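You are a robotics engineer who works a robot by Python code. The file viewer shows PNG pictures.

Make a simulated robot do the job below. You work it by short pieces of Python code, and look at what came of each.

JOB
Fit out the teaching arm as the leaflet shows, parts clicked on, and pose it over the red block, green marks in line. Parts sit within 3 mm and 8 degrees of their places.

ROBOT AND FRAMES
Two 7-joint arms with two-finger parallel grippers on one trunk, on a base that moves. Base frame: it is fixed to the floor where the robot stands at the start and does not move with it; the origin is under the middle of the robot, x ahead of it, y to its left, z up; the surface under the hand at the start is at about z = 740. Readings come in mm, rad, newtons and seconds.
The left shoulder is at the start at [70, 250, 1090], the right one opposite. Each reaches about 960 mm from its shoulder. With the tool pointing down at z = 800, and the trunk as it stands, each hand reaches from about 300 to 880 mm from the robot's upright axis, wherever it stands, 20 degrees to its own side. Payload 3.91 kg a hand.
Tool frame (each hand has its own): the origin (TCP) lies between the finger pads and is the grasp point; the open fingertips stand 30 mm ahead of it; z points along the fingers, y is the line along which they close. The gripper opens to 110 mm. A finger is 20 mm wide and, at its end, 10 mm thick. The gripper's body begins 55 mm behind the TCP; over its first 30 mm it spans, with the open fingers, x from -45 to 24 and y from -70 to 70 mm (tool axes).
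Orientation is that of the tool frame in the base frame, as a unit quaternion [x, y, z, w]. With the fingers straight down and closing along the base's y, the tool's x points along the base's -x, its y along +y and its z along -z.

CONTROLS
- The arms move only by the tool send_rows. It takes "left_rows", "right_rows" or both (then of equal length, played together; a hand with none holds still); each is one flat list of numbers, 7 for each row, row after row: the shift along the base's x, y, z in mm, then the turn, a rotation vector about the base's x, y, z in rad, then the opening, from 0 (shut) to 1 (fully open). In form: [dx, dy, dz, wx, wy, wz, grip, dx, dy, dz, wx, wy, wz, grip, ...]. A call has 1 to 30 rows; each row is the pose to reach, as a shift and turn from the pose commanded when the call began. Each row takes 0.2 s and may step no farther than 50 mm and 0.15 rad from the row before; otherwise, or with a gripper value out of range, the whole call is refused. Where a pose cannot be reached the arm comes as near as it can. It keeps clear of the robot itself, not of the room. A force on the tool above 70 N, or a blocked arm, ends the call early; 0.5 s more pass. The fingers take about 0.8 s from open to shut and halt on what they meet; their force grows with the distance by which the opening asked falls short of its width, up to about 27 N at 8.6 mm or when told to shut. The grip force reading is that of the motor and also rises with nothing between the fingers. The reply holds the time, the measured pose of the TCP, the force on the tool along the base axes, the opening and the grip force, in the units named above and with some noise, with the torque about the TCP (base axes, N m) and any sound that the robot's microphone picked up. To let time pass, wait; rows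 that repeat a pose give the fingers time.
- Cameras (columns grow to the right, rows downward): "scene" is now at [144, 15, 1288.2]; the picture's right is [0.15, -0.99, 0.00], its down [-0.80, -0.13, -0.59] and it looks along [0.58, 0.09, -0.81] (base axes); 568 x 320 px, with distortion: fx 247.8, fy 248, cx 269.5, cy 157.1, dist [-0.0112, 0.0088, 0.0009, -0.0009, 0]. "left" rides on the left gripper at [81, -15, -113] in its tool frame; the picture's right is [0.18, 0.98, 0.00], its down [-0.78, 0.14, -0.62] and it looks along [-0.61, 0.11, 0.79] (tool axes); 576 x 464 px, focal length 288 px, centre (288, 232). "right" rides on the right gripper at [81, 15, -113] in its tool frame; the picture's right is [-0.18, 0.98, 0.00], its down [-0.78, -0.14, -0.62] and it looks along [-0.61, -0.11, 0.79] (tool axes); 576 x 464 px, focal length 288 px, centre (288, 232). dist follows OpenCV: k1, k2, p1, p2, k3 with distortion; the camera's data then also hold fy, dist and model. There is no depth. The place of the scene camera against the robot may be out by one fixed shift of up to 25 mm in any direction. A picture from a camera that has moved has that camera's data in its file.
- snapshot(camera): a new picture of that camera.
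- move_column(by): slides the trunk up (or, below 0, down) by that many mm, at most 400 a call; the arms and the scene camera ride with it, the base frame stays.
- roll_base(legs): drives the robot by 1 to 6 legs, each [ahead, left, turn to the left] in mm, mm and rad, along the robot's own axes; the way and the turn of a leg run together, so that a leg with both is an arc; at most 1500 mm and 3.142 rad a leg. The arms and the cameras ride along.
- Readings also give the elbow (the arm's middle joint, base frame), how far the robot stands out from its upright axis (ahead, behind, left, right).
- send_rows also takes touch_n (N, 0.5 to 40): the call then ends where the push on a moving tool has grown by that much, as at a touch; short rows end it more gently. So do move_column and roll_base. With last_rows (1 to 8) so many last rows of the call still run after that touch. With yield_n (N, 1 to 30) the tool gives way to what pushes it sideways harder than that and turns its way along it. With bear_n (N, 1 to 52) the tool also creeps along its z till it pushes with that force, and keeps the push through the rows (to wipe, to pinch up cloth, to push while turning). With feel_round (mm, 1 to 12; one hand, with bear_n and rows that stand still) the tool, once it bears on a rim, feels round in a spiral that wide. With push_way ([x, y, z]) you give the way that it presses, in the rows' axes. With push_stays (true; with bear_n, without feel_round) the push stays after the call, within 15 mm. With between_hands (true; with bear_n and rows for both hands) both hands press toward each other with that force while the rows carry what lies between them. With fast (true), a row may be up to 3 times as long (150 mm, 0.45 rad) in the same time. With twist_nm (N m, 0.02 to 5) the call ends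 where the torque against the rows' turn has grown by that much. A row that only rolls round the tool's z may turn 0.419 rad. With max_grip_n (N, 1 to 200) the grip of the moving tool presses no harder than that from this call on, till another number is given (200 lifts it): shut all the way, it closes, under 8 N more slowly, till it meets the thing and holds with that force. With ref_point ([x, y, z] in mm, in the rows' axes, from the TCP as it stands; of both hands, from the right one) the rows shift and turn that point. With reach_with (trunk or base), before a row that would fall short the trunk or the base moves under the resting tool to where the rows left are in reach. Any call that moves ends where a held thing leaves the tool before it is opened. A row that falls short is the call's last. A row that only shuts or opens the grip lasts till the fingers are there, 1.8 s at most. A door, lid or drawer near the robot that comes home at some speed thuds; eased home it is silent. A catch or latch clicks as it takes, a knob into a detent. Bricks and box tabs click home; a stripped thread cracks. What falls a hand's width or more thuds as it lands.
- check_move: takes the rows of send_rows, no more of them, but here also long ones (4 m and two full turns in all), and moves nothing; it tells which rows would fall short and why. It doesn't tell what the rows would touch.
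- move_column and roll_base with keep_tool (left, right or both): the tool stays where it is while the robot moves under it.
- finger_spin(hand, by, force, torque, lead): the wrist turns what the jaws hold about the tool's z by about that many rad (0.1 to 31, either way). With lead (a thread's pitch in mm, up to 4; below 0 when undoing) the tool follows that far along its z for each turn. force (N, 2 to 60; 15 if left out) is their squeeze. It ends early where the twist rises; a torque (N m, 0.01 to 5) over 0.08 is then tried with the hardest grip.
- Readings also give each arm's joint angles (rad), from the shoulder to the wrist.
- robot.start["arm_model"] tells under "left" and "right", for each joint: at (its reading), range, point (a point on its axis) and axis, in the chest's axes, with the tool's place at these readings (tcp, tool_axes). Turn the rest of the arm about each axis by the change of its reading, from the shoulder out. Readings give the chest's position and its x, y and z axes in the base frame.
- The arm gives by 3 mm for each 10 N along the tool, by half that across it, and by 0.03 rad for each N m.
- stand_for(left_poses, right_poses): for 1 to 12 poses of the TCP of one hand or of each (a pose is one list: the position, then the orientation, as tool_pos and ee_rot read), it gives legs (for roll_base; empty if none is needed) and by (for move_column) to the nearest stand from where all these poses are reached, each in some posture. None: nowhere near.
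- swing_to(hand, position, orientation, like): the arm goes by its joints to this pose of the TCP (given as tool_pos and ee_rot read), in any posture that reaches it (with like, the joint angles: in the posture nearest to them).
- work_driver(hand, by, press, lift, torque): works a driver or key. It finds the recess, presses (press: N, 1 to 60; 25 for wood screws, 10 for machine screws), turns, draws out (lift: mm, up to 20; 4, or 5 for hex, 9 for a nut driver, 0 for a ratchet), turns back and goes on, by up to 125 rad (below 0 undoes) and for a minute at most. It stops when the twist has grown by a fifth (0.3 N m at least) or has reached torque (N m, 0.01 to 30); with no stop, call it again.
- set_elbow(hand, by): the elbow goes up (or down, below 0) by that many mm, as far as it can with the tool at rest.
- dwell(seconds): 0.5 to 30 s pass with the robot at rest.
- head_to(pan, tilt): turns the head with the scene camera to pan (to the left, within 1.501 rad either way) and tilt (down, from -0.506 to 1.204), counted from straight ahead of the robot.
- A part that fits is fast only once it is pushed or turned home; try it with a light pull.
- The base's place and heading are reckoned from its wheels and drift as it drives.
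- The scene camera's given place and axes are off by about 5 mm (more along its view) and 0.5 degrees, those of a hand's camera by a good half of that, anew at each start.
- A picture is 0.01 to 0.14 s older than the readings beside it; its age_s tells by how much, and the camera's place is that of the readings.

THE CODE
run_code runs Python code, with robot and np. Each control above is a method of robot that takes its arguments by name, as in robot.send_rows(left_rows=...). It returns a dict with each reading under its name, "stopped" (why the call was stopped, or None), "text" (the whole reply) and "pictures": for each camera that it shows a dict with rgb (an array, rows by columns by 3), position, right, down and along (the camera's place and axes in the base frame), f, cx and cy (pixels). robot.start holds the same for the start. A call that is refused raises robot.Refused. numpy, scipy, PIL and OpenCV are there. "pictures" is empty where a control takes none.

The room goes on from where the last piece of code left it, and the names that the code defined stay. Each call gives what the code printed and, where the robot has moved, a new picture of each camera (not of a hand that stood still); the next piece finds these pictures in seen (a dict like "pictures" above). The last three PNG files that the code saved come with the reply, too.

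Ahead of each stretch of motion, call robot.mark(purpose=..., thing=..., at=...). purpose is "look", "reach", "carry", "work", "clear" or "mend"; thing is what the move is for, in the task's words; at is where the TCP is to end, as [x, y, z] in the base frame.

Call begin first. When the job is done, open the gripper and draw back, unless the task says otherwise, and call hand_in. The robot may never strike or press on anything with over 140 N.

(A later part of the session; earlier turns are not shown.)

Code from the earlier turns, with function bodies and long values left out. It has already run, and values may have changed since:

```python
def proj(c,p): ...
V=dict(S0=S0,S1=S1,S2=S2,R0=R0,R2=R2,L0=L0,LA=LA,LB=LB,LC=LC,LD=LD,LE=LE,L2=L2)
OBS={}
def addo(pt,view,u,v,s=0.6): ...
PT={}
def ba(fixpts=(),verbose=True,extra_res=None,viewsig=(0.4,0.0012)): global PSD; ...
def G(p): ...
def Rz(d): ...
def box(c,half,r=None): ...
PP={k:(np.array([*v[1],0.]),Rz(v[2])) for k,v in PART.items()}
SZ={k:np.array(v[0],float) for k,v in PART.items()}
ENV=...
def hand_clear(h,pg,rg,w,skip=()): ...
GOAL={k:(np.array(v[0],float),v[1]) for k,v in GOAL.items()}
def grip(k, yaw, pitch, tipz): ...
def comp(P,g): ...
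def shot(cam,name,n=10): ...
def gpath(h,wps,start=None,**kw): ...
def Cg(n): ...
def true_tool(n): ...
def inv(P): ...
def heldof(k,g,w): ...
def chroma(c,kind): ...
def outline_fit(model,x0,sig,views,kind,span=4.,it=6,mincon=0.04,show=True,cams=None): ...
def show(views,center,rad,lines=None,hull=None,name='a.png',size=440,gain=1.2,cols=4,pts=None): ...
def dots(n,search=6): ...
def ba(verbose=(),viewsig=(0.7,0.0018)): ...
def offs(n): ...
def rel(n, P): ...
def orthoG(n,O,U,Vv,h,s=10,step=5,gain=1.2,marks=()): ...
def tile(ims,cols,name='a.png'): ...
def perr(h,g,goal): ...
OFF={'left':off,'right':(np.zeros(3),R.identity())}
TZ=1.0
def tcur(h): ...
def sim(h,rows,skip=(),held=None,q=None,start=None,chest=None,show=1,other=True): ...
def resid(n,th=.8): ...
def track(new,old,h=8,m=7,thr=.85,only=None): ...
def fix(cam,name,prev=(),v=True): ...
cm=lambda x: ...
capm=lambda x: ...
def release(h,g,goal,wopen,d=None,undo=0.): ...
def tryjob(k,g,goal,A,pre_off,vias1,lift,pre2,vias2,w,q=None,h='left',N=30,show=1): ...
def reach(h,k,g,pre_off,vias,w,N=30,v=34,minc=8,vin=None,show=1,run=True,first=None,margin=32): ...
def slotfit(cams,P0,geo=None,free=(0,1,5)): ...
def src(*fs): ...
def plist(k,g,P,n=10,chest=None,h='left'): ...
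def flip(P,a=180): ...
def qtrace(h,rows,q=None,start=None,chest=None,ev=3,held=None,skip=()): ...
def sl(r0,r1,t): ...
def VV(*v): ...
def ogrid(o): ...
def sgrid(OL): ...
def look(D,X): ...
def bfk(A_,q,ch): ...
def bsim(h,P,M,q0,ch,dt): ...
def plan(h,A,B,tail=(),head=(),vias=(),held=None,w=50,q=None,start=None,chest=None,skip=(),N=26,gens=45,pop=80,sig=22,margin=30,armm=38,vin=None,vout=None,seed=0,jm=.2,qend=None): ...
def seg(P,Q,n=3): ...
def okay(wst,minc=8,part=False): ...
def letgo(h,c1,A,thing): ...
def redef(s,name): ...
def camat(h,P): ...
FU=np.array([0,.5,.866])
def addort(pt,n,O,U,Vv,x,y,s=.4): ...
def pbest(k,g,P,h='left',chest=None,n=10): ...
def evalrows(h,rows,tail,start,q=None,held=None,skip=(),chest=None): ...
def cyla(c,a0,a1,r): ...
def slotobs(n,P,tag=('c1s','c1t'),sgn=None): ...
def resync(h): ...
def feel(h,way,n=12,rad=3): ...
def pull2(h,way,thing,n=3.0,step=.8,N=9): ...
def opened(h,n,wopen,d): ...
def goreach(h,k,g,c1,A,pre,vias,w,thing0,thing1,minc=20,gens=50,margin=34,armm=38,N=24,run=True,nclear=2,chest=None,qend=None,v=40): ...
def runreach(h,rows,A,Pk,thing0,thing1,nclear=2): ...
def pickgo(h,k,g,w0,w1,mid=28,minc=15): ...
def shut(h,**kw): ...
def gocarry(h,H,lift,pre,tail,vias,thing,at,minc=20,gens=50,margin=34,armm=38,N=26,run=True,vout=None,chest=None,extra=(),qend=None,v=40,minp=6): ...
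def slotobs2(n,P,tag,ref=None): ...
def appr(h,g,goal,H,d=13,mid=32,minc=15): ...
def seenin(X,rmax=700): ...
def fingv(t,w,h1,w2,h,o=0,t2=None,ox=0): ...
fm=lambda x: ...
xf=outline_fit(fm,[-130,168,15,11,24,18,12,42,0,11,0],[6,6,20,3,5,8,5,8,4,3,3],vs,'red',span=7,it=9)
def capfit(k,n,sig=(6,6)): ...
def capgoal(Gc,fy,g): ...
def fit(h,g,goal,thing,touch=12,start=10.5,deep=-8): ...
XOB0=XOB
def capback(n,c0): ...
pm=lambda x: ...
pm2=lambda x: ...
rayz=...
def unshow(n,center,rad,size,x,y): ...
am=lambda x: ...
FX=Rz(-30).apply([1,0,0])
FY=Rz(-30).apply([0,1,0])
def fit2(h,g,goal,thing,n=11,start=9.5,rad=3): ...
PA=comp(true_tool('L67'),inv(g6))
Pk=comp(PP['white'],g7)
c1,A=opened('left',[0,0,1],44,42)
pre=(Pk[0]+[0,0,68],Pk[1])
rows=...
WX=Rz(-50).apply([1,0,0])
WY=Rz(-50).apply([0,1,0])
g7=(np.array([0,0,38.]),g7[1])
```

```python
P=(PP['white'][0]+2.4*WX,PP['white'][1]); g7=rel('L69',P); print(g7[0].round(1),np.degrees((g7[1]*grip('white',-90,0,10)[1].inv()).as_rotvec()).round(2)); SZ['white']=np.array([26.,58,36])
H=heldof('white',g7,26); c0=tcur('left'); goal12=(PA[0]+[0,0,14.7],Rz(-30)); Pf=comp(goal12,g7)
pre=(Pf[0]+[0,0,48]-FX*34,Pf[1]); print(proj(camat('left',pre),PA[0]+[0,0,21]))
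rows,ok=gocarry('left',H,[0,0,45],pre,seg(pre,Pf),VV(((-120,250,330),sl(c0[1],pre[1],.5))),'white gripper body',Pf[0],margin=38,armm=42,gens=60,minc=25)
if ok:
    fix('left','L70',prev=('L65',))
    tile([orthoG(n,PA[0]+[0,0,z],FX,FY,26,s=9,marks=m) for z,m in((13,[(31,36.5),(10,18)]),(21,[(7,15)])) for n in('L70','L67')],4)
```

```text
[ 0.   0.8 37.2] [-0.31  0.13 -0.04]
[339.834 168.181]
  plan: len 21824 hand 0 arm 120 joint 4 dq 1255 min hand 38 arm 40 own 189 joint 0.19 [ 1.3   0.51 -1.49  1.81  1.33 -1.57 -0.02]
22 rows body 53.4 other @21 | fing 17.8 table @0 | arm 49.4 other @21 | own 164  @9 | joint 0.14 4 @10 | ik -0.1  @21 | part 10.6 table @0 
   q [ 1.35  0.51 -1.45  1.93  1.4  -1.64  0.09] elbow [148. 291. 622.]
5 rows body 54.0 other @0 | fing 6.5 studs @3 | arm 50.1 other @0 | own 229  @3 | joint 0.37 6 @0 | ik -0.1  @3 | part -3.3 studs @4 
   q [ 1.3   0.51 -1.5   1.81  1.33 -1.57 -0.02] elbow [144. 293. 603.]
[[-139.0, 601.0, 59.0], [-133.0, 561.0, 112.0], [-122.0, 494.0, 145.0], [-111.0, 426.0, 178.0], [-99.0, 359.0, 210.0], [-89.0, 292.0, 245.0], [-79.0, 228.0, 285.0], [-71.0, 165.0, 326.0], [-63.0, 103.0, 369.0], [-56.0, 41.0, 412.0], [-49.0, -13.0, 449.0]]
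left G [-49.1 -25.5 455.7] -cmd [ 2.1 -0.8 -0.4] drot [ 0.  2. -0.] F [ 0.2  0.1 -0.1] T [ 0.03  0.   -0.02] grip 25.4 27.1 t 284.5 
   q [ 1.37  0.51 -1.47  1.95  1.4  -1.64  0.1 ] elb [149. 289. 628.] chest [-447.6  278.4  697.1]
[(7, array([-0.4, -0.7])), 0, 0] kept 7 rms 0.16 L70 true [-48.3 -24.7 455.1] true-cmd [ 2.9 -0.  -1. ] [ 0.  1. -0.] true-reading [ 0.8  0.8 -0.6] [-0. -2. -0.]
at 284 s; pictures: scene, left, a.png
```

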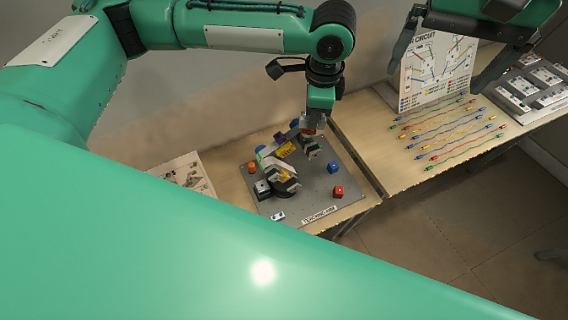

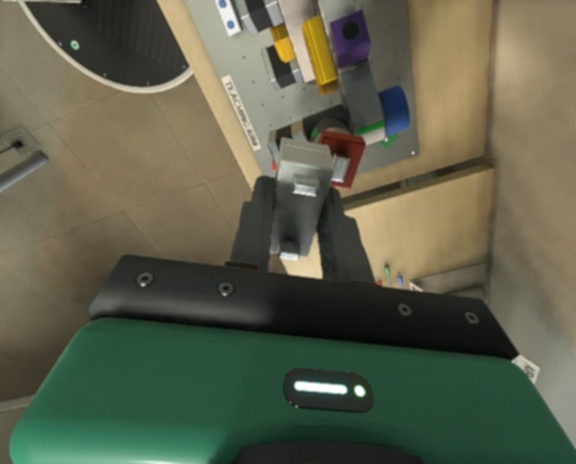

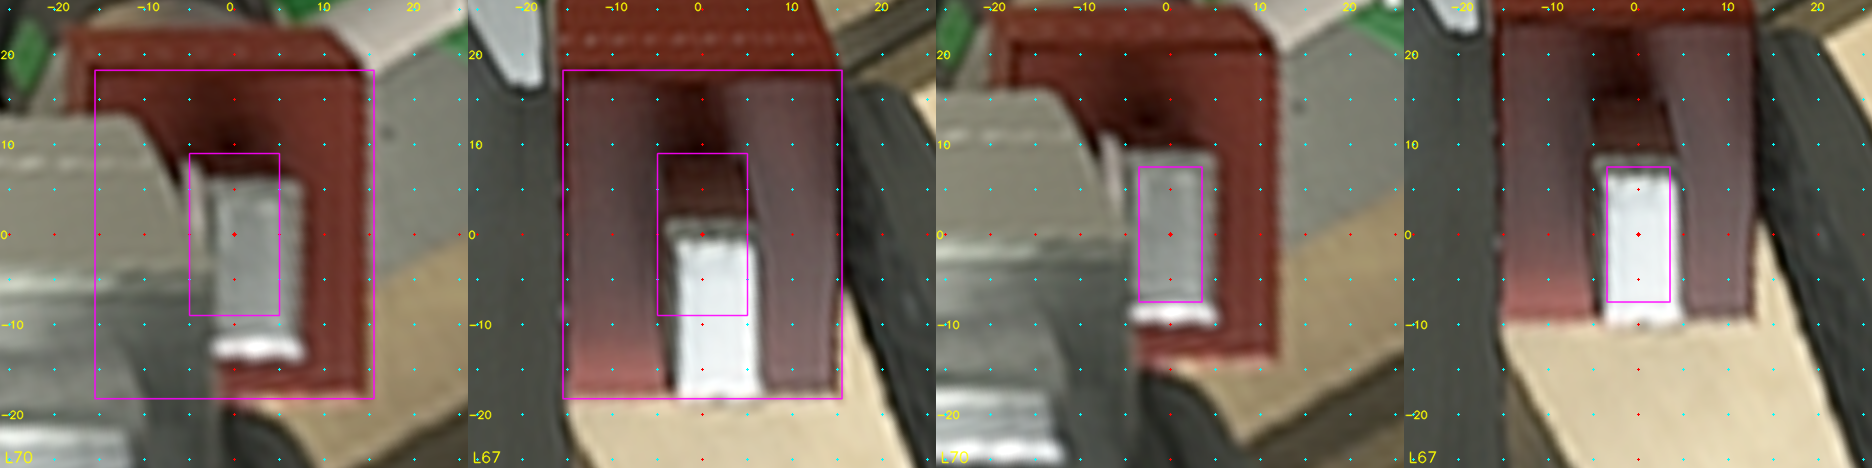

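```python
Xp=PP['purple'][0]+FU*23.8
def pdot2(n):
    c=Cg(n); X=G(PT['pdot2']) if 'pdot2' in PT else Xp; u,v=proj(c,X); sc=c['f']/((X-c['position'])@c['along']); im=chroma(V[n],'purple'); Y,Xx=np.mgrid[:im.shape[0],:im.shape[1]]
    for it in range(3):
        d=np.hypot(Xx-u,Y-v); m=d<8.2*sc; lo=np.median(im[d<3*sc]); hi=np.median(im[(d>7*sc)&(d<8.5*sc)]); w=np.clip((hi-im)/(hi-lo),0,1); w=np.clip((w-.25)*2,0,1)*m; u,v=(w*Xx).sum()/w.sum(),(w*Y).sum()/w.sum()
    if v>6.5*sc: addo('pdot2',n,u,v,.2)
    return round(u,1),round(v,1)
print([pdot2(n) for n in('L62','L67','L70')]); 
u,v=proj(Cg('L70'),PA[0]+[0,0,21]+.2*FX-.4*FY); addo('astud','L70',u,v,.3); u,v=proj(Cg('L67'),PA[0]+[0,0,21]+.1*FX-.3*FY); addo('astud','L67',u,v,.4)
if appr('left',g7,goal12,H,d=13,minc=20):
    shot('left','L71'); print(dots('L71'),track('L71','L70'),pdot2('L71')); ba(('L67','L70','L71')); resid('L71',.5); OFF['left']=offs('L71'); print(G(PT['pdot2']).round(1),PSD['pdot2'].round(1))
    c=Cg('L70'); S=rayz(c,*OBS['astud']['L70'][:2],G(PT['astud'])[2]); print(G(PT['astud']).round(1),S.round(1),(PA[0]+[0,0,21]).round(1))
    tile([orthoG(n,PA[0]+[0,0,13],FX,FY,40,s=8,marks=[(31,36.5)]) for n in('L70','L71')],2)
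```

```text
[(np.float64(293.9), np.float64(218.4)), (np.float64(312.8), np.float64(12.7)), (np.float64(350.2), np.float64(30.4))]
4 rows body 53.3 other @0 | fing 15.1 studs @3 | arm 49.3 other @0 | own 230  @3 | joint 0.38 6 @0 | ik -0.1  @2 | part 5.7 studs @3 
   q [ 1.33  0.52 -1.5   1.83  1.36 -1.57 -0.01] elbow [148. 291. 614.]
left G [-19.7 -40.4 424.8] -cmd [1.9 0.7 1.7] drot [-3. -2. -3.] F [ 0.1  0.6 -1.1] T [ 0.01 -0.02  0.02] grip 25.4 26.8 t 285.7 
   q [ 1.33  0.52 -1.49  1.85  1.35 -1.58  0.01] elb [150. 291. 615.] chest [-447.5  278.4  697.1]
(10, array([ 0.5, -0.4])) 0 (np.float64(307.3), np.float64(23.5))
L67 13 rms 0.23 [ 0.4 -0.3  0.1] [ 0.7 -0.5  0.7] sd [0.6 0.6 0.6]
L70 9 rms 0.10 [0.4 0.5 0.9] [-0.3  0.1  0.8] sd [0.5 0.6 0.7]
L71 11 rms 0.10 [-0.7 -0.2 -0.4] [-1.3 -0.6  0.7] sd [0.5 0.6 0.6]
{}
L71 true [-19.6 -40.  424.2] true-cmd [2.  1.1 1.1] [-4. -1. -2.] true-reading [ 0.1  0.4 -0.6] [-0.  1.  1.]
[ 13.9  30.7 325. ] [0.7 0.6 1.1]
[-19.2 -42.7 377.6] [-19.2 -42.8 377.6] [-19.1 -41.8 378.1]
at 286 s; pictures: scene, left, a.png
```

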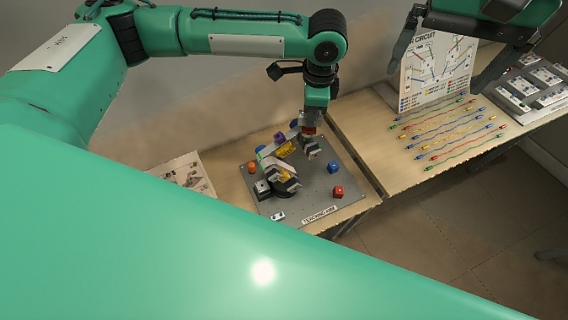

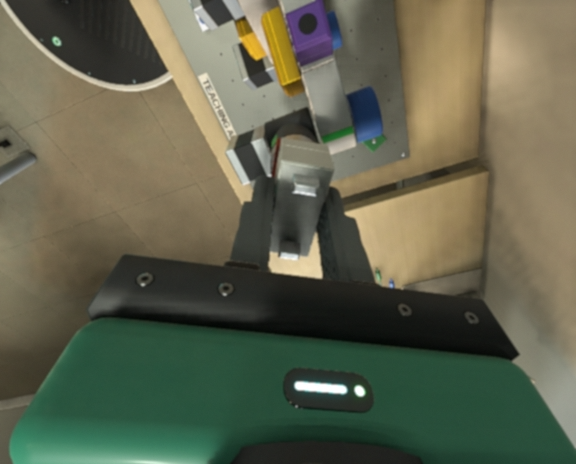

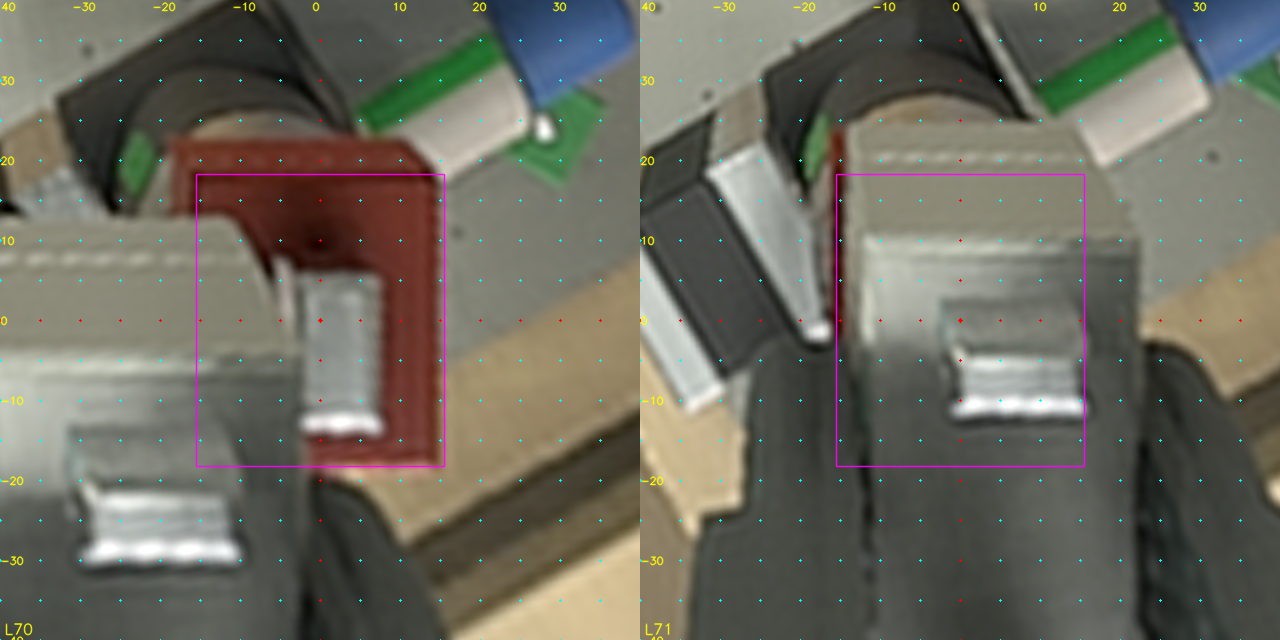

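```python
S=G(PT['astud']); goal12=(S-[0,0,6.3],Rz(-30)); perr('left',g7,goal12)
ok=fit2('left',g7,goal12,'white gripper body')
shot('left','L72'); print(dots('L72'),track('L72','L71'),pdot2('L72')); ba(('L72',)); resid('L72',.5); OFF['left']=offs('L72'); perr('left',g7,goal12)
```

```text
part vs seat (seat axes): [-1.6  1.3 15.7] rot [-0.1 -0.2 -0.1]
left G [-18.6 -42.8 417.2] -cmd [2.2 0.3 0.3] drot [-5. -2. -4.] F [-0.   0.6 -1. ] T [ 0.   -0.01  0.04] grip 25.4 26.7 t 286.3 
   q [ 1.32  0.51 -1.49  1.84  1.34 -1.57  0.  ] elb [147. 293. 610.] chest [-447.5  278.4  697.2]
  >> the left tool went since the first touch: [-0.1, -0.1, -0.8]
  >> heard: snap
  >> stopped in row 2 (left hand): it sank and bears again, or is held from two sides; the commanded pose is now the measured one
left G [-19.7 -43.4 410.2] -cmd [0. 0. 0.] drot [0. 0. 0.] F [-1.7  0.8  0.2] T [ 0.02 -0.02 -0.02] grip 25.4 27.5 t 288.4 
   q [ 1.31  0.51 -1.5   1.83  1.34 -1.58 -0.  ] elb [143. 290. 604.] chest [-447.8  277.8  696.4]
(10, array([ 0. , -0.1])) 1 (np.float64(307.4), np.float64(22.1))
L72 11 rms 0.08 [0.1 0.2 0.1] [ 0.3 -0.4  0.4] sd [0.4 0.5 0.6]
{}
L72 true [-19.2 -42.3 409.1] true-cmd [ 0.5  1.1 -1.1] [-1.  2.  2.] true-reading [ 0.5  1.1 -1.1] [-1.  2.  2.]
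   part vs seat (seat axes): [-0.3 -0.2  0.5] rot [ 0.4  0.2 -0. ]
at 288 s; pictures: scene, left
```

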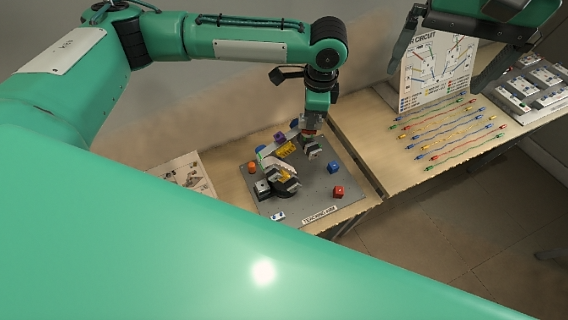

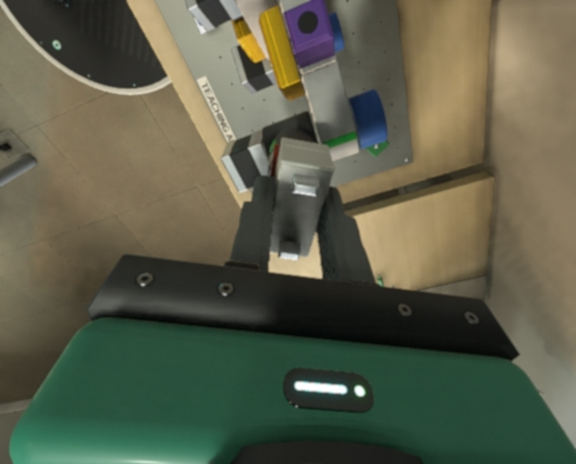

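```python
pull2('left',[0,0,1],'white gripper body',step=.5,N=5)
PW=comp(true_tool('L72'),inv(g7)); PW=(PW[0],Rz(-30)); PP['white']=PW; print(PW[0].round(1)); SZ['white']=np.array([26.,58,27.5])
ENV['studs']=[box(PW[0]+s_*21.2*FY+[0,0,31.5],[6.5,3,4.5],Rz(-30)) for s_ in(1,-1)]
g8=(np.array([0,0,35.]),grip('fing2',180,0,5)[1]); print(g8[1].apply([1,0,0]).round(2),pbest('fing2',g8,PP['fing2']),hand_clear('left',*comp(PP['fing2'],g8),38,('fing2',)))
GF=lambda s_:(PW[0]+s_*21.2*FY+[0,0,29.3],Rz(60))
print(pbest('fing2',g8,GF(-1)),hand_clear('left',*comp(GF(-1),g8),36,('fing2',)))
Pk=comp(PP['fing2'],g8); c1,A=opened('left',[0,0,1],40,45); pre=(Pk[0]+[0,0,72],Pk[1])
rows,q=goreach('left','fing2',g8,c1,A,pre,VV(((-130,80,330),sl(A[1],Pk[1],.5))),40,'white gripper body','first red finger',run=False,margin=38,armm=42,gens=60,N=26)
qtrace('left',rows+gpath('left',[(*Pk,.35)],start=rows[-1],v=22),ev=3,skip=('fing2',));
```

```text
>> stopped in row 5 (left hand): the force on the tool changed by as much as was asked; the commanded pose now lies on the row's line, as far along as the tool got
left G [-19.7 -43.6 410.2] -cmd [-0.  -0.2  0. ] drot [ 0. -0.  0.] F [ 0.1  1.7 -0.6] T [0.07 0.01 0.03] grip 25.4 26.5 t 290.1 
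   q [ 1.31  0.51 -1.5   1.82  1.34 -1.58 -0.  ] elb [144. 290. 607.] chest [-447.8  277.7  696.6]
   moved along the stud 0.0 held
[-19.6 -42.7 371.9]
[ 1. -0.  0.] x[1.  0.3 0. ] z[ 0.  0. -1.] s 52 [ 0.2  0.6 -1.3  1.7  0.4 -1.2 -0.9] ((46.9, 'box'), (2.6, 'plate'))
x[0.5 0.9 0. ] z[ 0.  0. -1.] s 81 [ 1.4  0.5 -1.5  1.8  1.4 -1.6  0. ] ((83.3, 'studs'), (8.4, 'white'))
  plan: len 8967 hand 1 arm 124 joint 0 dq 474 min hand 26 arm 40 own 155 joint 0.38 [ 0.81  0.54 -2.04  1.7   0.62 -0.97 -0.42]
14 rows body 36.2 small1 @10 | fing 15.7 studs @0 | arm 54.3 other @1 | own 137  @10 | joint 0.35 4 @5 | ik -0.1  @13 
   q [ 0.9   0.62 -2.02  1.92  0.66 -1.1  -0.39] elbow [110. 380. 481.]
5 rows body 46.9 box @4 | fing 1.7 plate @4 | arm 50.9 small1 @2 | own 144  @0 | joint 0.53 3 @1 | ik -0.1  @3 
   q [ 0.81  0.54 -2.04  1.7   0.62 -0.97 -0.42] elbow [ 85. 370. 448.]
[[-19.0, -42.0, 409.0], [-23.0, -39.0, 457.0], [-71.0, 7.0, 433.0], [-96.0, 41.0, 373.0], [-115.0, 73.0, 309.0], [-133.0, 105.0, 245.0], [-142.0, 136.0, 179.0], [-133.0, 161.0, 120.0]]
0 [-23. -39. 457.] [ 0. -0. -1.] [ 1.37  0.52 -1.46  1.87  1.4  -1.63 -0.01] [150. 288. 628.] (58.9, 'other') (56.2, 'studs')
3 [-85.  25. 404.] [ 0. -0. -1.] [ 1.29  0.57 -1.57  2.13  1.22 -1.56 -0.04] [151. 313. 600.] (54.3, 'other') (58.1, 'other')
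6 [-115.   73.  309.] [ 0.1 -0.  -1. ] [ 1.15  0.58 -1.74  2.17  0.99 -1.46 -0.13] [141. 332. 553.] (73.0, 'wall') (50.2, 'white')
9 [-140.  121.  212.] [ 0.1 -0.  -1. ] [ 1.01  0.58 -1.92  2.11  0.75 -1.35 -0.23] [123. 348. 509.] (84.9, 'wall') (37.9, 'small1')
12 [-133.  161.  120.] [ 0. -0. -1.] [ 0.91  0.61 -2.01  1.94  0.66 -1.13 -0.37] [112. 377. 483.] (70.1, 'small1') (36.2, 'small1')
15 [-131.  166.   78.] [ 0. -0. -1.] [ 0.86  0.59 -2.03  1.83  0.64 -1.05 -0.4 ] [101. 376. 467.] (53.6, 'small1') (42.9, 'small1')
18 [-131.  166.   36.] [ 0. -0. -1.] [ 0.81  0.54 -2.04  1.7   0.62 -0.97 -0.42] [ 85. 370. 448.] (50.9, 'small1') (46.9, 'box')
at 290 s; pictures: scene
```

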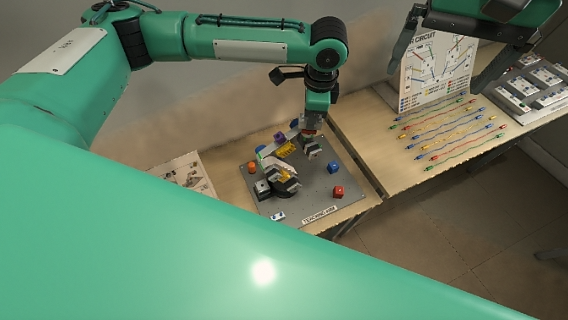

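```python
g8=(np.array([0,0,36.5]),g8[1]); rows=[r if i<2 else (r[0],r[1],min(r[2],(40-6*i/len(rows))/110)) for i,r in enumerate(rows)]
runreach('left',rows,A,Pk,'white gripper body','first red finger')
fix('left','L73')
fm2=lambda x:fm(np.r_[x,xf[3:7],xf[7],0,xf[9],0])
x=outline_fit(fm2,xf[:3],[3,3,4],['L73'],'red'); show(['L73'],[*x[:2],22],34,hull=[fm2(x)],size=600,name='b.png',pts=list(fm2(x)[8:]))
```

```text
left G [-19.1 -40.8 434. ] -cmd [ 0.6  2.7 -1.7] drot [ 0. -0.  0.] F [0.5 1.2 0.4] T [0.03 0.   0.02] grip 40.3 0.1 t 291.2 
   q [ 1.34  0.52 -1.47  1.84  1.38 -1.61  0.  ] elb [147. 294. 618.] chest [-448.1  277.6  696.5]
left G [-133.7  165.2  108.6] -cmd [-2.   0.  -0.5] drot [ 3.  3. -1.] F [-0.1  0.6 -0.6] T [-0.   -0.02 -0.01] grip 35.3 0.0 t 294.5 
   q [ 0.9   0.61 -2.02  1.93  0.66 -1.11 -0.38] elb [111. 381. 480.] chest [-448.7  278.5  695.7]
[(11, array([ 1.3, -1. ])), 0] kept 11 rms 0.15 L73 true [-133.7  164.8  109.3] true-cmd [-2.  -0.4  0.1] [4. 3. 0.] true-reading [ 0.  -0.4  0.6] [ 1. -0.  1.]
fit [-130.86  166.58   17.94] n {'L73': 75} med 0.40 px
at 294 s; pictures: scene, left, b.png
```

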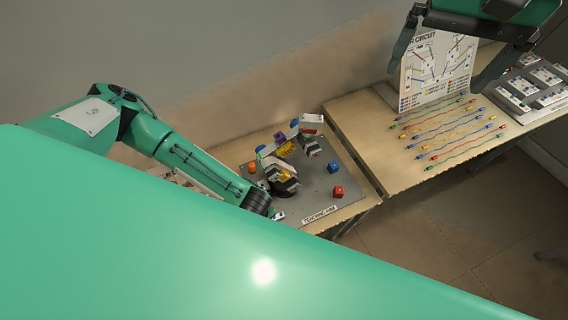

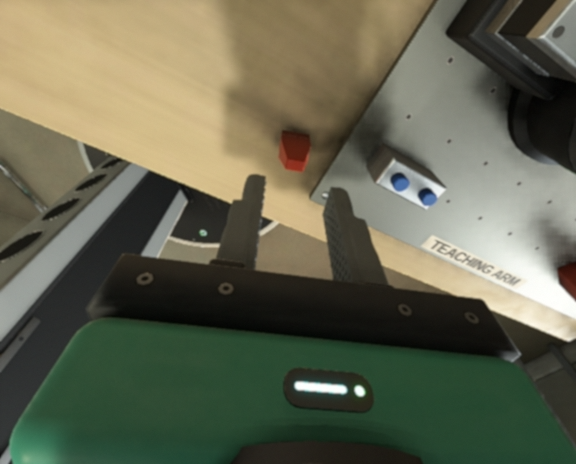

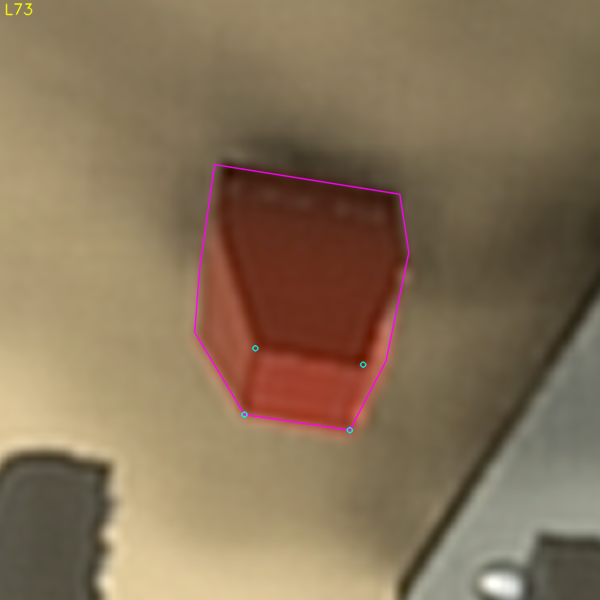

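```python
PP['fing2']=(np.array([*x[:2],TZ]),Rz(17.3))
if pickgo('left','fing2',g8,34,32,mid=36):
    shut('left'); fix('left','L74',prev=('L73',))
    x2=outline_fit(fm2,[*x[:2],17.3],[3,3,.5],['L74'],'red',span=3); P=(np.array([*x2[:2],TZ]),Rz(x2[2])); g8m=rel('L74',P); print(g8m[0].round(1),np.degrees((g8m[1]*g8[1].inv()).as_rotvec()).round(1))
    show(['L74'],[*x2[:2],22],30,hull=[fm2(x2)],size=640,name='a.png',pts=list(fm2(x2)[8:]),gain=1.4)
```

```text
5 rows body 47.5 small1 @0 | fing 5.9 plate @4 | arm 51.0 small1 @2 | own 143  @0 | joint 0.53 3 @1 | ik -0.1  @0 
   q [ 0.81  0.55 -2.04  1.71  0.63 -0.98 -0.41] elbow [ 86. 371. 448.]
left G [-131.2  168.1   38.9] -cmd [-2.3  1.2  1.6] drot [-1.  3.  0.] F [-0.3 -1.1 -0.4] T [-0.03 -0.03 -0.04] grip 31.8 0.1 t 296.0 
   q [ 0.8   0.56 -2.03  1.72  0.61 -0.99 -0.41] elb [ 85. 376. 449.] chest [-448.8  278.6  695.7]
left G [-131.4  168.1   39.2] -cmd [-2.5  1.1  1.9] drot [1. 4. 0.] F [-0.1  0.1  0.3] T [0.06 0.01 0.  ] grip 21.5 26.4 t 296.6 
   q [ 0.8   0.56 -2.03  1.72  0.61 -0.99 -0.41] elb [ 85. 376. 449.] chest [-448.8  278.6  695.7]
[(6, array([-0.1, -0. ])), 0, 0] kept 6 rms 0.07 L74 true [-131.1  167.6   37.8] true-cmd [-2.2  0.6  0.5] [ 3.  5. -0.] true-reading [ 0.2 -0.5 -1.4] [ 2.  1. -0.]
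fit [-131.51  167.88   17.32] n {'L74': 98} med 0.19 px
[ 0.3 -0.4 36.8] [-0.   0.1 -0. ]
at 297 s; pictures: scene, left, a.png
```

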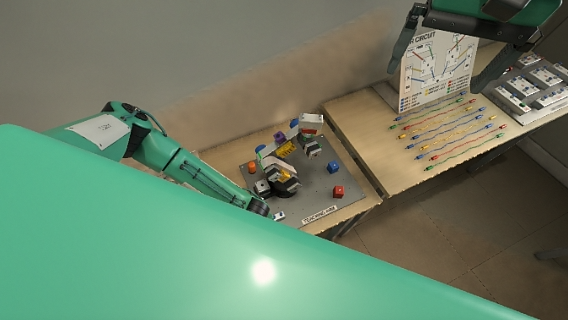

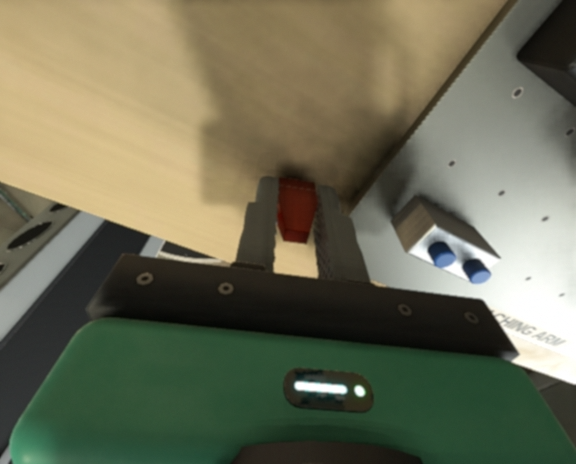

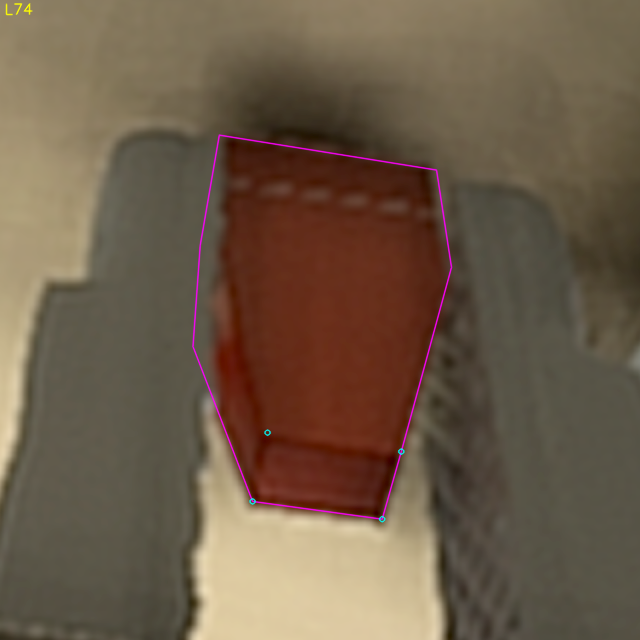

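```python
g8=(np.array([0.3,-.1,36.8]),g8m[1]); H=heldof('fing2',g8,22); c0=tcur('left'); goal13=GF(-1); Pf=comp(goal13,g8)
pre=(Pf[0]+[0,0,40],Pf[1]); print(proj(camat('left',pre),goal13[0]+[0,0,7]))
rows,ok=gocarry('left',H,[0,0,45],pre,seg(pre,Pf),VV(((-130,80,330),sl(c0[1],pre[1],.5)),((-70,-20,480),sl(c0[1],pre[1],.9))),'first red finger',Pf[0],margin=38,armm=42,gens=60,minc=25)
if ok:
    shot('left','L75'); print(dots('L75'),track('L75','L72'),pdot2('L75')); ba(('L75',)); OFF['left']=offs('L75')
    tile([orthoG(n,PW[0]+[0,0,z],FX,FY,34,s=9,marks=m) for z,m in((36.2,[(12,42.4),(9,45),(9,39.8)]),) for n in('L75','L72')],2)
```

```text
[294.029 165.552]
  plan: len 9807 hand 2 arm 122 joint 0 dq 393 min hand 26 arm 40 own 155 joint 0.34 [ 1.34  0.46 -1.47  1.79  1.37 -1.61  0.  ]
15 rows body 36.5 small1 @2 | fing 16.2 plate @0 | arm 39.5 other @14 | own 136  @3 | joint 0.34 6 @13 | ik -0.1  @0 | part 9.9 table @0 
   q [ 1.39  0.46 -1.43  1.8   1.43 -1.67  0.02] elbow [143. 266. 635.]
4 rows body 39.5 other @0 | fing 4.4 studs @3 | arm 40.8 other @0 | own 225  @2 | joint 0.35 6 @0 | ik -0.1  @1 | part -3.0 studs @3 
   q [ 1.35  0.46 -1.47  1.79  1.38 -1.61  0.01] elbow [140. 269. 617.]
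[[-131.0, 168.0, 58.0], [-136.0, 153.0, 133.0], [-142.0, 122.0, 204.0], [-127.0, 86.0, 272.0], [-104.0, 49.0, 337.0], [-81.0, 12.0, 402.0], [-54.0, -30.0, 462.0], [-30.0, -61.0, 478.0]]
left G [-26.7 -59.3 479.6] -cmd [1.  2.2 2.1] drot [ 0. -3.  2.] F [ 0.1  0.1 -0.3] T [0.01 0.03 0.02] grip 21.5 27.0 t 300.1 
   q [ 1.39  0.46 -1.42  1.82  1.42 -1.68  0.03] elb [143. 268. 633.] chest [-448.4  276.7  696.5]
numpy/_core/fromnumeric.py:3860: RuntimeWarning: Mean of empty slice.
  return _methods._mean(a, axis=axis, dtype=dtype,
numpy/_core/_methods.py:144: RuntimeWarning: invalid value encountered in divide
  ret = ret.dtype.type(ret / rcount)
(9, array([-0.4, -0.3])) 0 (np.float64(nan), np.float64(nan))
L75 9 rms 0.11 [ 0.3  0.3 -0.2] [-0.4  0.5  0.8] sd [0.8 0.8 0.7]
L75 true [-28.9 -58.8 479.5] true-cmd [-1.2  2.8  2. ] [-2. -5.  3.] true-reading [-2.2  0.5 -0.1] [-2. -2.  1.]
at 300 s; pictures: scene, left, a.png
```

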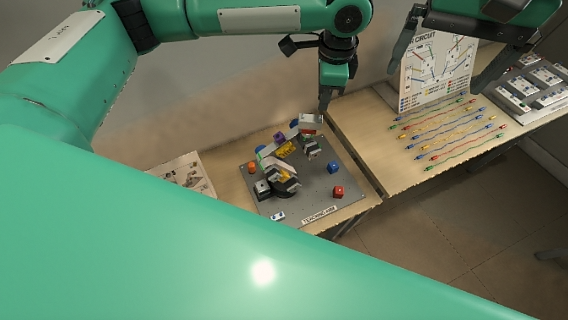

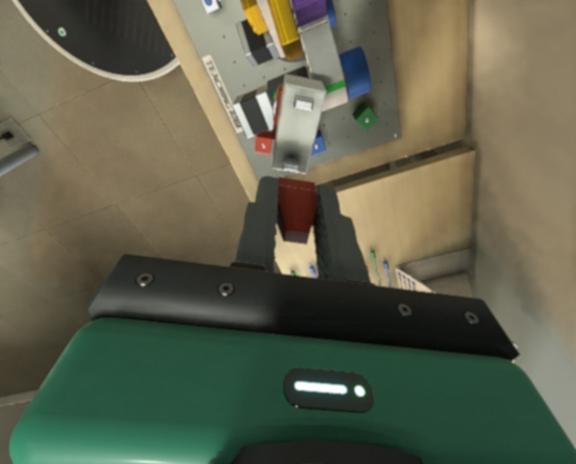

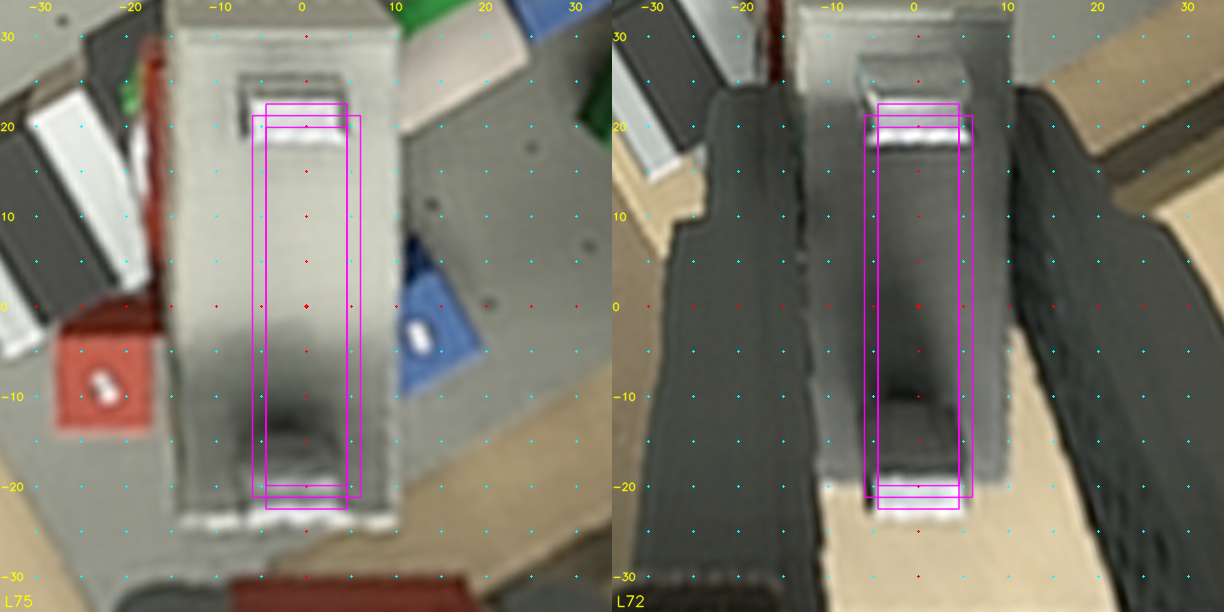

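```python
OBS['pdot2'].pop('L75',None)
goal13=(goal13[0]-.9*FX-.4*FY,goal13[1])
if appr('left',g8,goal13,H,d=12.5,minc=20):
    shot('left','L76'); print(dots('L76')); ba(('L76',)); OFF['left']=offs('L76'); perr('left',g8,goal13)
    tile([orthoG(n,PW[0]+[0,0,36.2]+FY*s_,FX,FY,16,s=18,marks=[(9,2.6),(12,5.6)]) for n,s_ in(('L75',21.2),('L76',21.2),('L76',-21.2))],3)
```

```text
2 rows body 40.8 other @0 | fing 13.1 studs @1 | arm 42.3 other @0 | own 226  @0 | joint 0.34 6 @0 | ik -0.1  @0 | part 5.8 studs @1 
   q [ 1.35  0.46 -1.45  1.8   1.39 -1.63  0.01] elbow [141. 267. 620.]
left G [-29.8 -62.8 447.5] -cmd [-0.   0.7 -0.9] drot [-1. -5.  4.] F [0.4 0.4 0.2] T [0.03 0.   0.  ] grip 21.5 26.8 t 301.0 
   q [ 1.34  0.45 -1.44  1.8   1.38 -1.64  0.02] elb [140. 267. 616.] chest [-448.5  276.8  696.6]
(9, array([-1.1, -0.6]))
L76 9 rms 0.09 [0.8 0.3 0.2] [-0.8  1.2  1.1] sd [0.8 0.7 0.7]
L76 true [-29.9 -62.5 447.9] true-cmd [-0.2  1.  -0.5] [ 0. -5.  5.] true-reading [-0.1  0.3  0.4] [ 1. -1.  0.]
   part vs seat (seat axes): [-0.9 -1.7  9.9] rot [ 0.  -0.1  0.1]
at 301 s; pictures: scene, left, a.png
```

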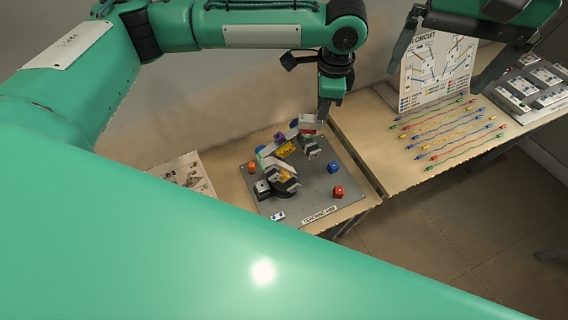

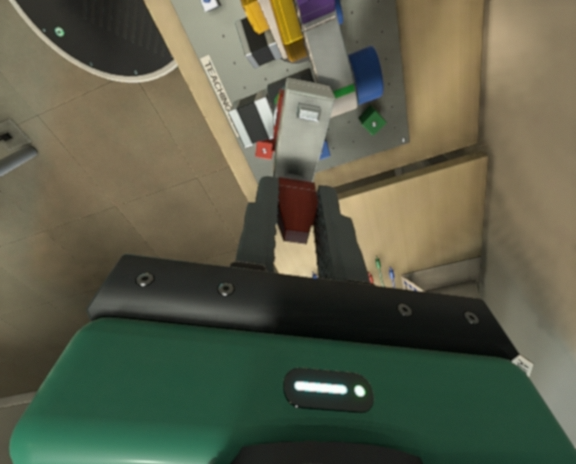

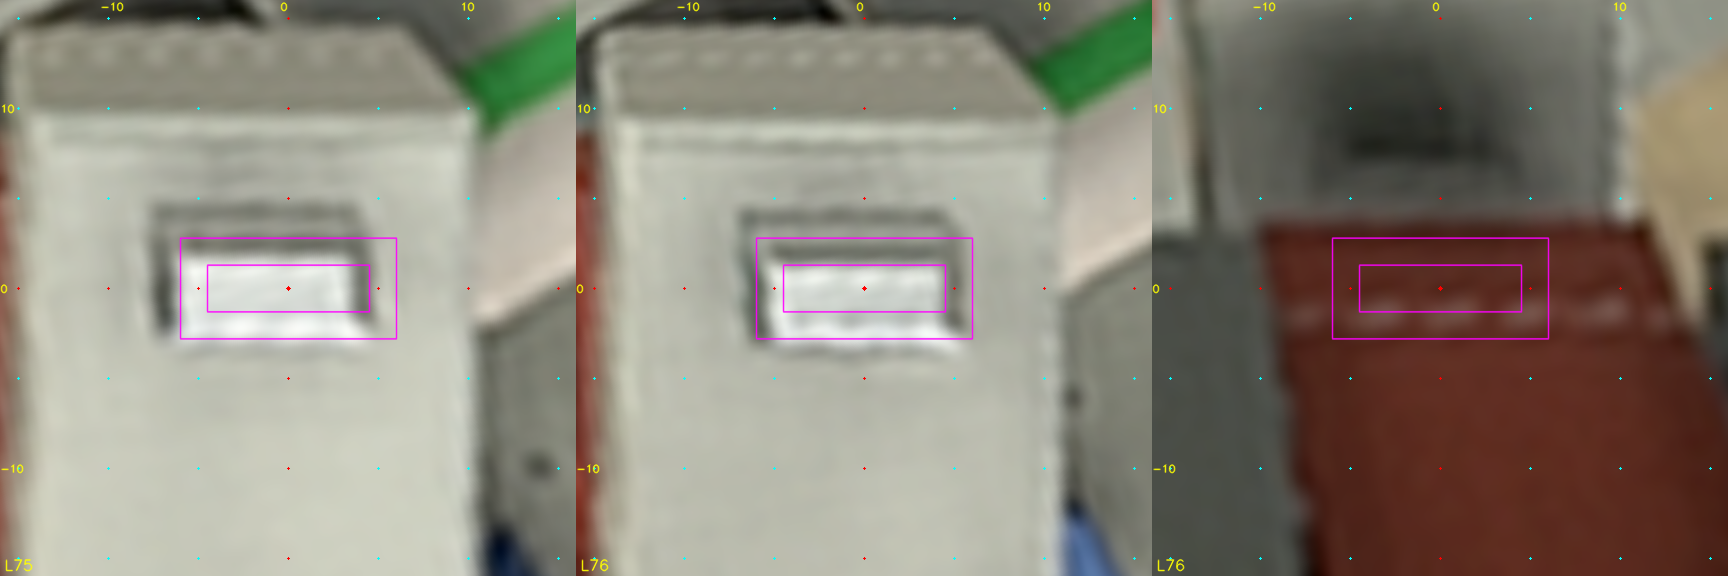

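```python
goal13=(GF(-1)[0]-.5*FX,goal13[1]); perr('left',g8,goal13)
ok=fit2('left',g8,goal13,'first red finger',start=9.3)
shot('left','L77'); print(dots('L77')); ba(('L77',)); OFF['left']=offs('L77'); perr('left',g8,goal13)
tile([orthoG(n,PW[0]+[0,0,36.2]+FY*s_,FX,FY,16,s=18,marks=[(9,2.6),(12,5.6)]) for n,s_ in(('L77',21.2),('L77',-21.2))],2)
if ok: pull2('left',[0,0,1],'first red finger',step=.5,N=5)
```

```text
part vs seat (seat axes): [-1.3 -1.3  9.9] rot [ 0.  -0.1  0.1]
left G [-30.7 -60.5 449.2] -cmd [-0.5  1.1  1.4] drot [ 1. -2. -0.] F [-0.8 -0.5  0.7] T [0.01 0.   0.  ] grip 21.5 27.2 t 301.6 
   q [ 1.34  0.46 -1.44  1.81  1.38 -1.64  0.01] elb [141. 272. 615.] chest [-448.4  277.   696.5]
  >> the left tool went since the first touch: [0.0, -0.5, -0.8]
  >> heard: snap
  >> stopped in row 2 (left hand): it sank and bears again, or is held from two sides; the commanded pose is now the measured one
left G [-29.6 -61.1 438.9] -cmd [0. 0. 0.] drot [0. 0. 0.] F [-1.1  1.1 -1.2] T [0.   0.   0.03] grip 21.5 27.1 t 303.7 
   q [ 1.33  0.45 -1.45  1.79  1.37 -1.64  0.  ] elb [139. 266. 610.] chest [-448.2  278.2  696.6]
(9, array([-0.3,  0.1]))
L77 9 rms 0.09 [ 0.3 -0.2  0.4] [ 0.1 -0.1  1.1] sd [0.8 0.7 0.7]
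L77 true [-28.7 -61.3 439.2] true-cmd [ 0.9 -0.2  0.3] [2. 2. 2.] true-reading [ 0.9 -0.2  0.3] [2. 2. 2.]
   part vs seat (seat axes): [ 0.7 -1.3  1.2] rot [ 0.8 -0.6 -0.4]
  >> stopped in row 3 (left hand): the force on the tool changed by as much as was asked; the commanded pose now lies on the row's line, as far along as the tool got
left G [-29.5 -60.9 439. ] -cmd [0.  0.2 0. ] drot [0. 0. 0.] F [-0.9  0.2 -0.9] T [0.01 0.05 0.05] grip 21.5 26.7 t 304.8 
   q [ 1.33  0.45 -1.44  1.79  1.37 -1.64  0.  ] elb [140. 270. 612.] chest [-448.1  277.8  696.8]
   moved along the stud 0.1 held
at 305 s; pictures: scene, left, a.png
```

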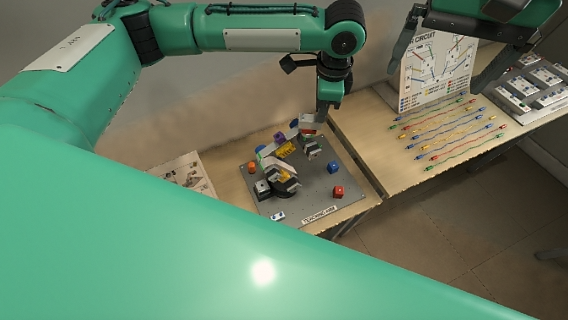

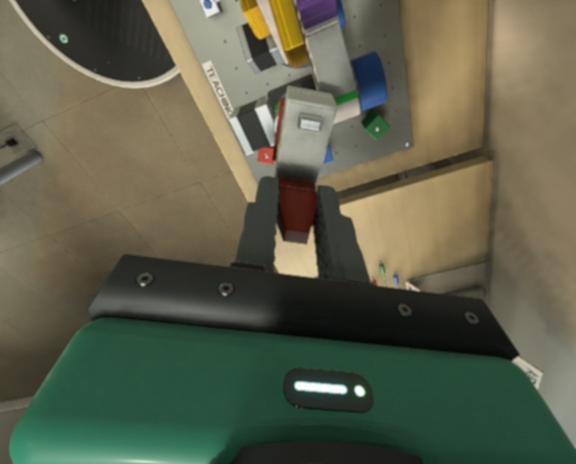

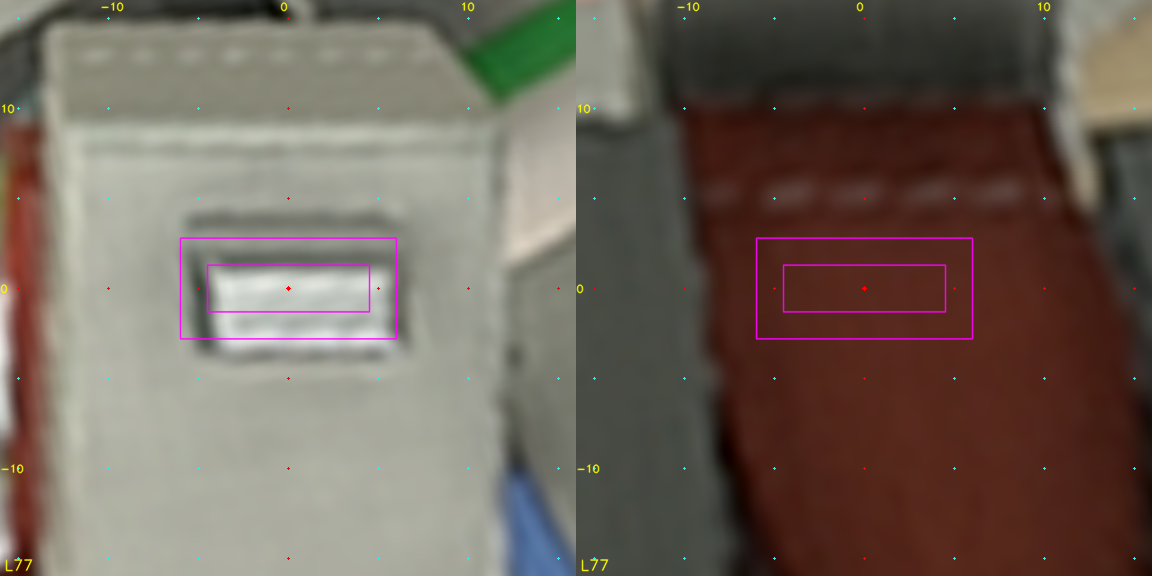

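```python
PP['fing2']=(GF(-1)[0]+[0,0,1],goal13[1]); ENV['studs']=ENV['studs'][:1]
c1,A=opened('left',[0,0,1],36,56); RES={}
for y in(0,180):
    g=(np.array([0,0,35.5]),grip('fing1',y,0,5)[1]); Pk=comp(PP['fing1'],g); print('==',y,Pk[1].apply([1,0,0]).round(2),hand_clear('left',*Pk,38,('fing1',))); pre=(Pk[0]+[0,0,72],Pk[1])
    rows,q=goreach('left','fing1',g,c1,A,pre,VV(((-110,170,370),sl(A[1],Pk[1],.5))),36,'first red finger','second red finger',run=False,margin=38,armm=42,gens=50,N=26); RES[y]=(g,Pk,rows)
```

```text
== 0 [-0.66  0.75  0.  ] ((28.8, 'leaflet'), (5.5, 'table'))
  plan: len 16844 hand 116 arm 164 joint 0 dq 1161 min hand 20 arm 35 own 186 joint 0.23 [ 0.34  1.05 -1.77  1.89  0.23 -0.83  1.45]
18 rows body 27.2 other @0 | fing 7.8 fing2 @0 | arm 35.7 other @0 | own 171  @14 | joint 0.18 4 @9 | ik -0.0  @0 
   q [ 0.38  1.17 -1.76  2.11  0.25 -0.93  1.43] elbow [ 72. 622. 535.]
5 rows body 28.8 leaflet @4 | fing 5.5 table @4 | arm 102.9 leaflet @4 | own 175  @0 | joint 0.42 4 @0 | ik -0.1  @1 
   q [ 0.33  1.05 -1.76  1.89  0.23 -0.83  1.45] elbow [ 60. 599. 491.]
[[-29.0, -61.0, 439.0], [-29.0, -61.0, 496.0], [-37.0, 6.0, 467.0], [-46.0, 63.0, 416.0], [-56.0, 118.0, 365.0], [-67.0, 174.0, 313.0], [-77.0, 229.0, 262.0], [-87.0, 285.0, 211.0], [-98.0, 342.0, 161.0], [-107.0, 392.0, 117.0]]
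== 180 [ 0.66 -0.75  0.  ] ((39.2, 'leaflet'), (5.5, 'table'))
  plan: len 18366 hand 114 arm 164 joint 0 dq 1221 min hand 20 arm 35 own 182 joint 0.22 [ 0.63  0.98 -2.15  1.89  0.18 -0.79 -1.45]
18 rows body 27.4 other @0 | fing 7.8 fing2 @0 | arm 35.2 other @0 | own 159  @15 | joint 0.17 4 @9 | ik -0.0  @0 
   q [ 0.73  1.11 -2.19  2.11  0.2  -0.89 -1.5 ] elbow [107. 572. 547.]
5 rows body 39.2 leaflet @4 | fing 5.5 table @4 | arm 94.3 leaflet @4 | own 169  @0 | joint 0.38 3 @0 | ik -0.1  @3 
   q [ 0.6   0.99 -2.11  1.89  0.18 -0.8  -1.48] elbow [ 92. 551. 500.]
[[-29.0, -61.0, 439.0], [-29.0, -61.0, 496.0], [-34.0, -1.0, 477.0], [-45.0, 57.0, 425.0], [-55.0, 113.0, 372.0], [-66.0, 169.0, 319.0], [-77.0, 226.0, 266.0], [-88.0, 283.0, 213.0], [-98.0, 341.0, 162.0], [-107.0, 392.0, 117.0]]
at 305 s; pictures: none, as the robot has not moved
```

```python
g9,Pk,rows=RES[0]; print(sim('left',rows[3:],start=rows[2],q=sim('left',rows[:3],start=c1,show=0)[0],show=0)[1]['fing'])
runreach('left',rows,A,Pk,'first red finger','second red finger',nclear=3)
fix('left','L78')
x=outline_fit(fm2,[*PP['fing1'][0][:2],-48.7],[3,3,4],['L78'],'red'); xj=outline_fit(fm2,x,[3,3,4],['L78','L68','S1'],'red'); show(['L78','L68'],[*x[:2],22],34,hull=[fm2(x)],size=500,name='b.png',pts=list(fm2(x)[8:]))
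```

```text
(15.5, 'fing2', 0)
left G [-33.  -61.3 496.5] -cmd [-3.4 -0.4  1.2] drot [-1. -1. -2.] F [-0.4  0.2  0.3] T [ 0.04 -0.01  0.02] grip 36.5 0.0 t 306.1 
   q [ 1.4   0.45 -1.38  1.81  1.45 -1.72  0.02] elb [143. 262. 637.] chest [-448.2  278.1  696.8]
left G [-106.9  401.6  110.4] -cmd [ 3.  -0.5  2.2] drot [-1. -3. -1.] F [-0.2  0.   0.3] T [ 0.   -0.01  0.  ] grip 36.5 0.1 t 310.6 
   q [ 0.33  1.18 -1.7   2.12  0.24 -0.94  1.41] elb [ 65. 630. 536.] chest [-447.3  279.7  695.6]
[0, 26] kept 26 rms 0.26 L78 true [-107.7  401.6  109.4] true-cmd [ 2.2 -0.4  1.2] [-2. -1.  2.] true-reading [-0.8  0.1 -1. ] [-1.  2.  3.]
fit [-109.18  402.26  -47.65] n {'L78': 80} med 0.35 px
fit [-109.06  402.29  -46.01] n {'L78': 79, 'L68': 75, 'S1': 38} med 0.33 px
at 311 s; pictures: scene, left, b.png
```

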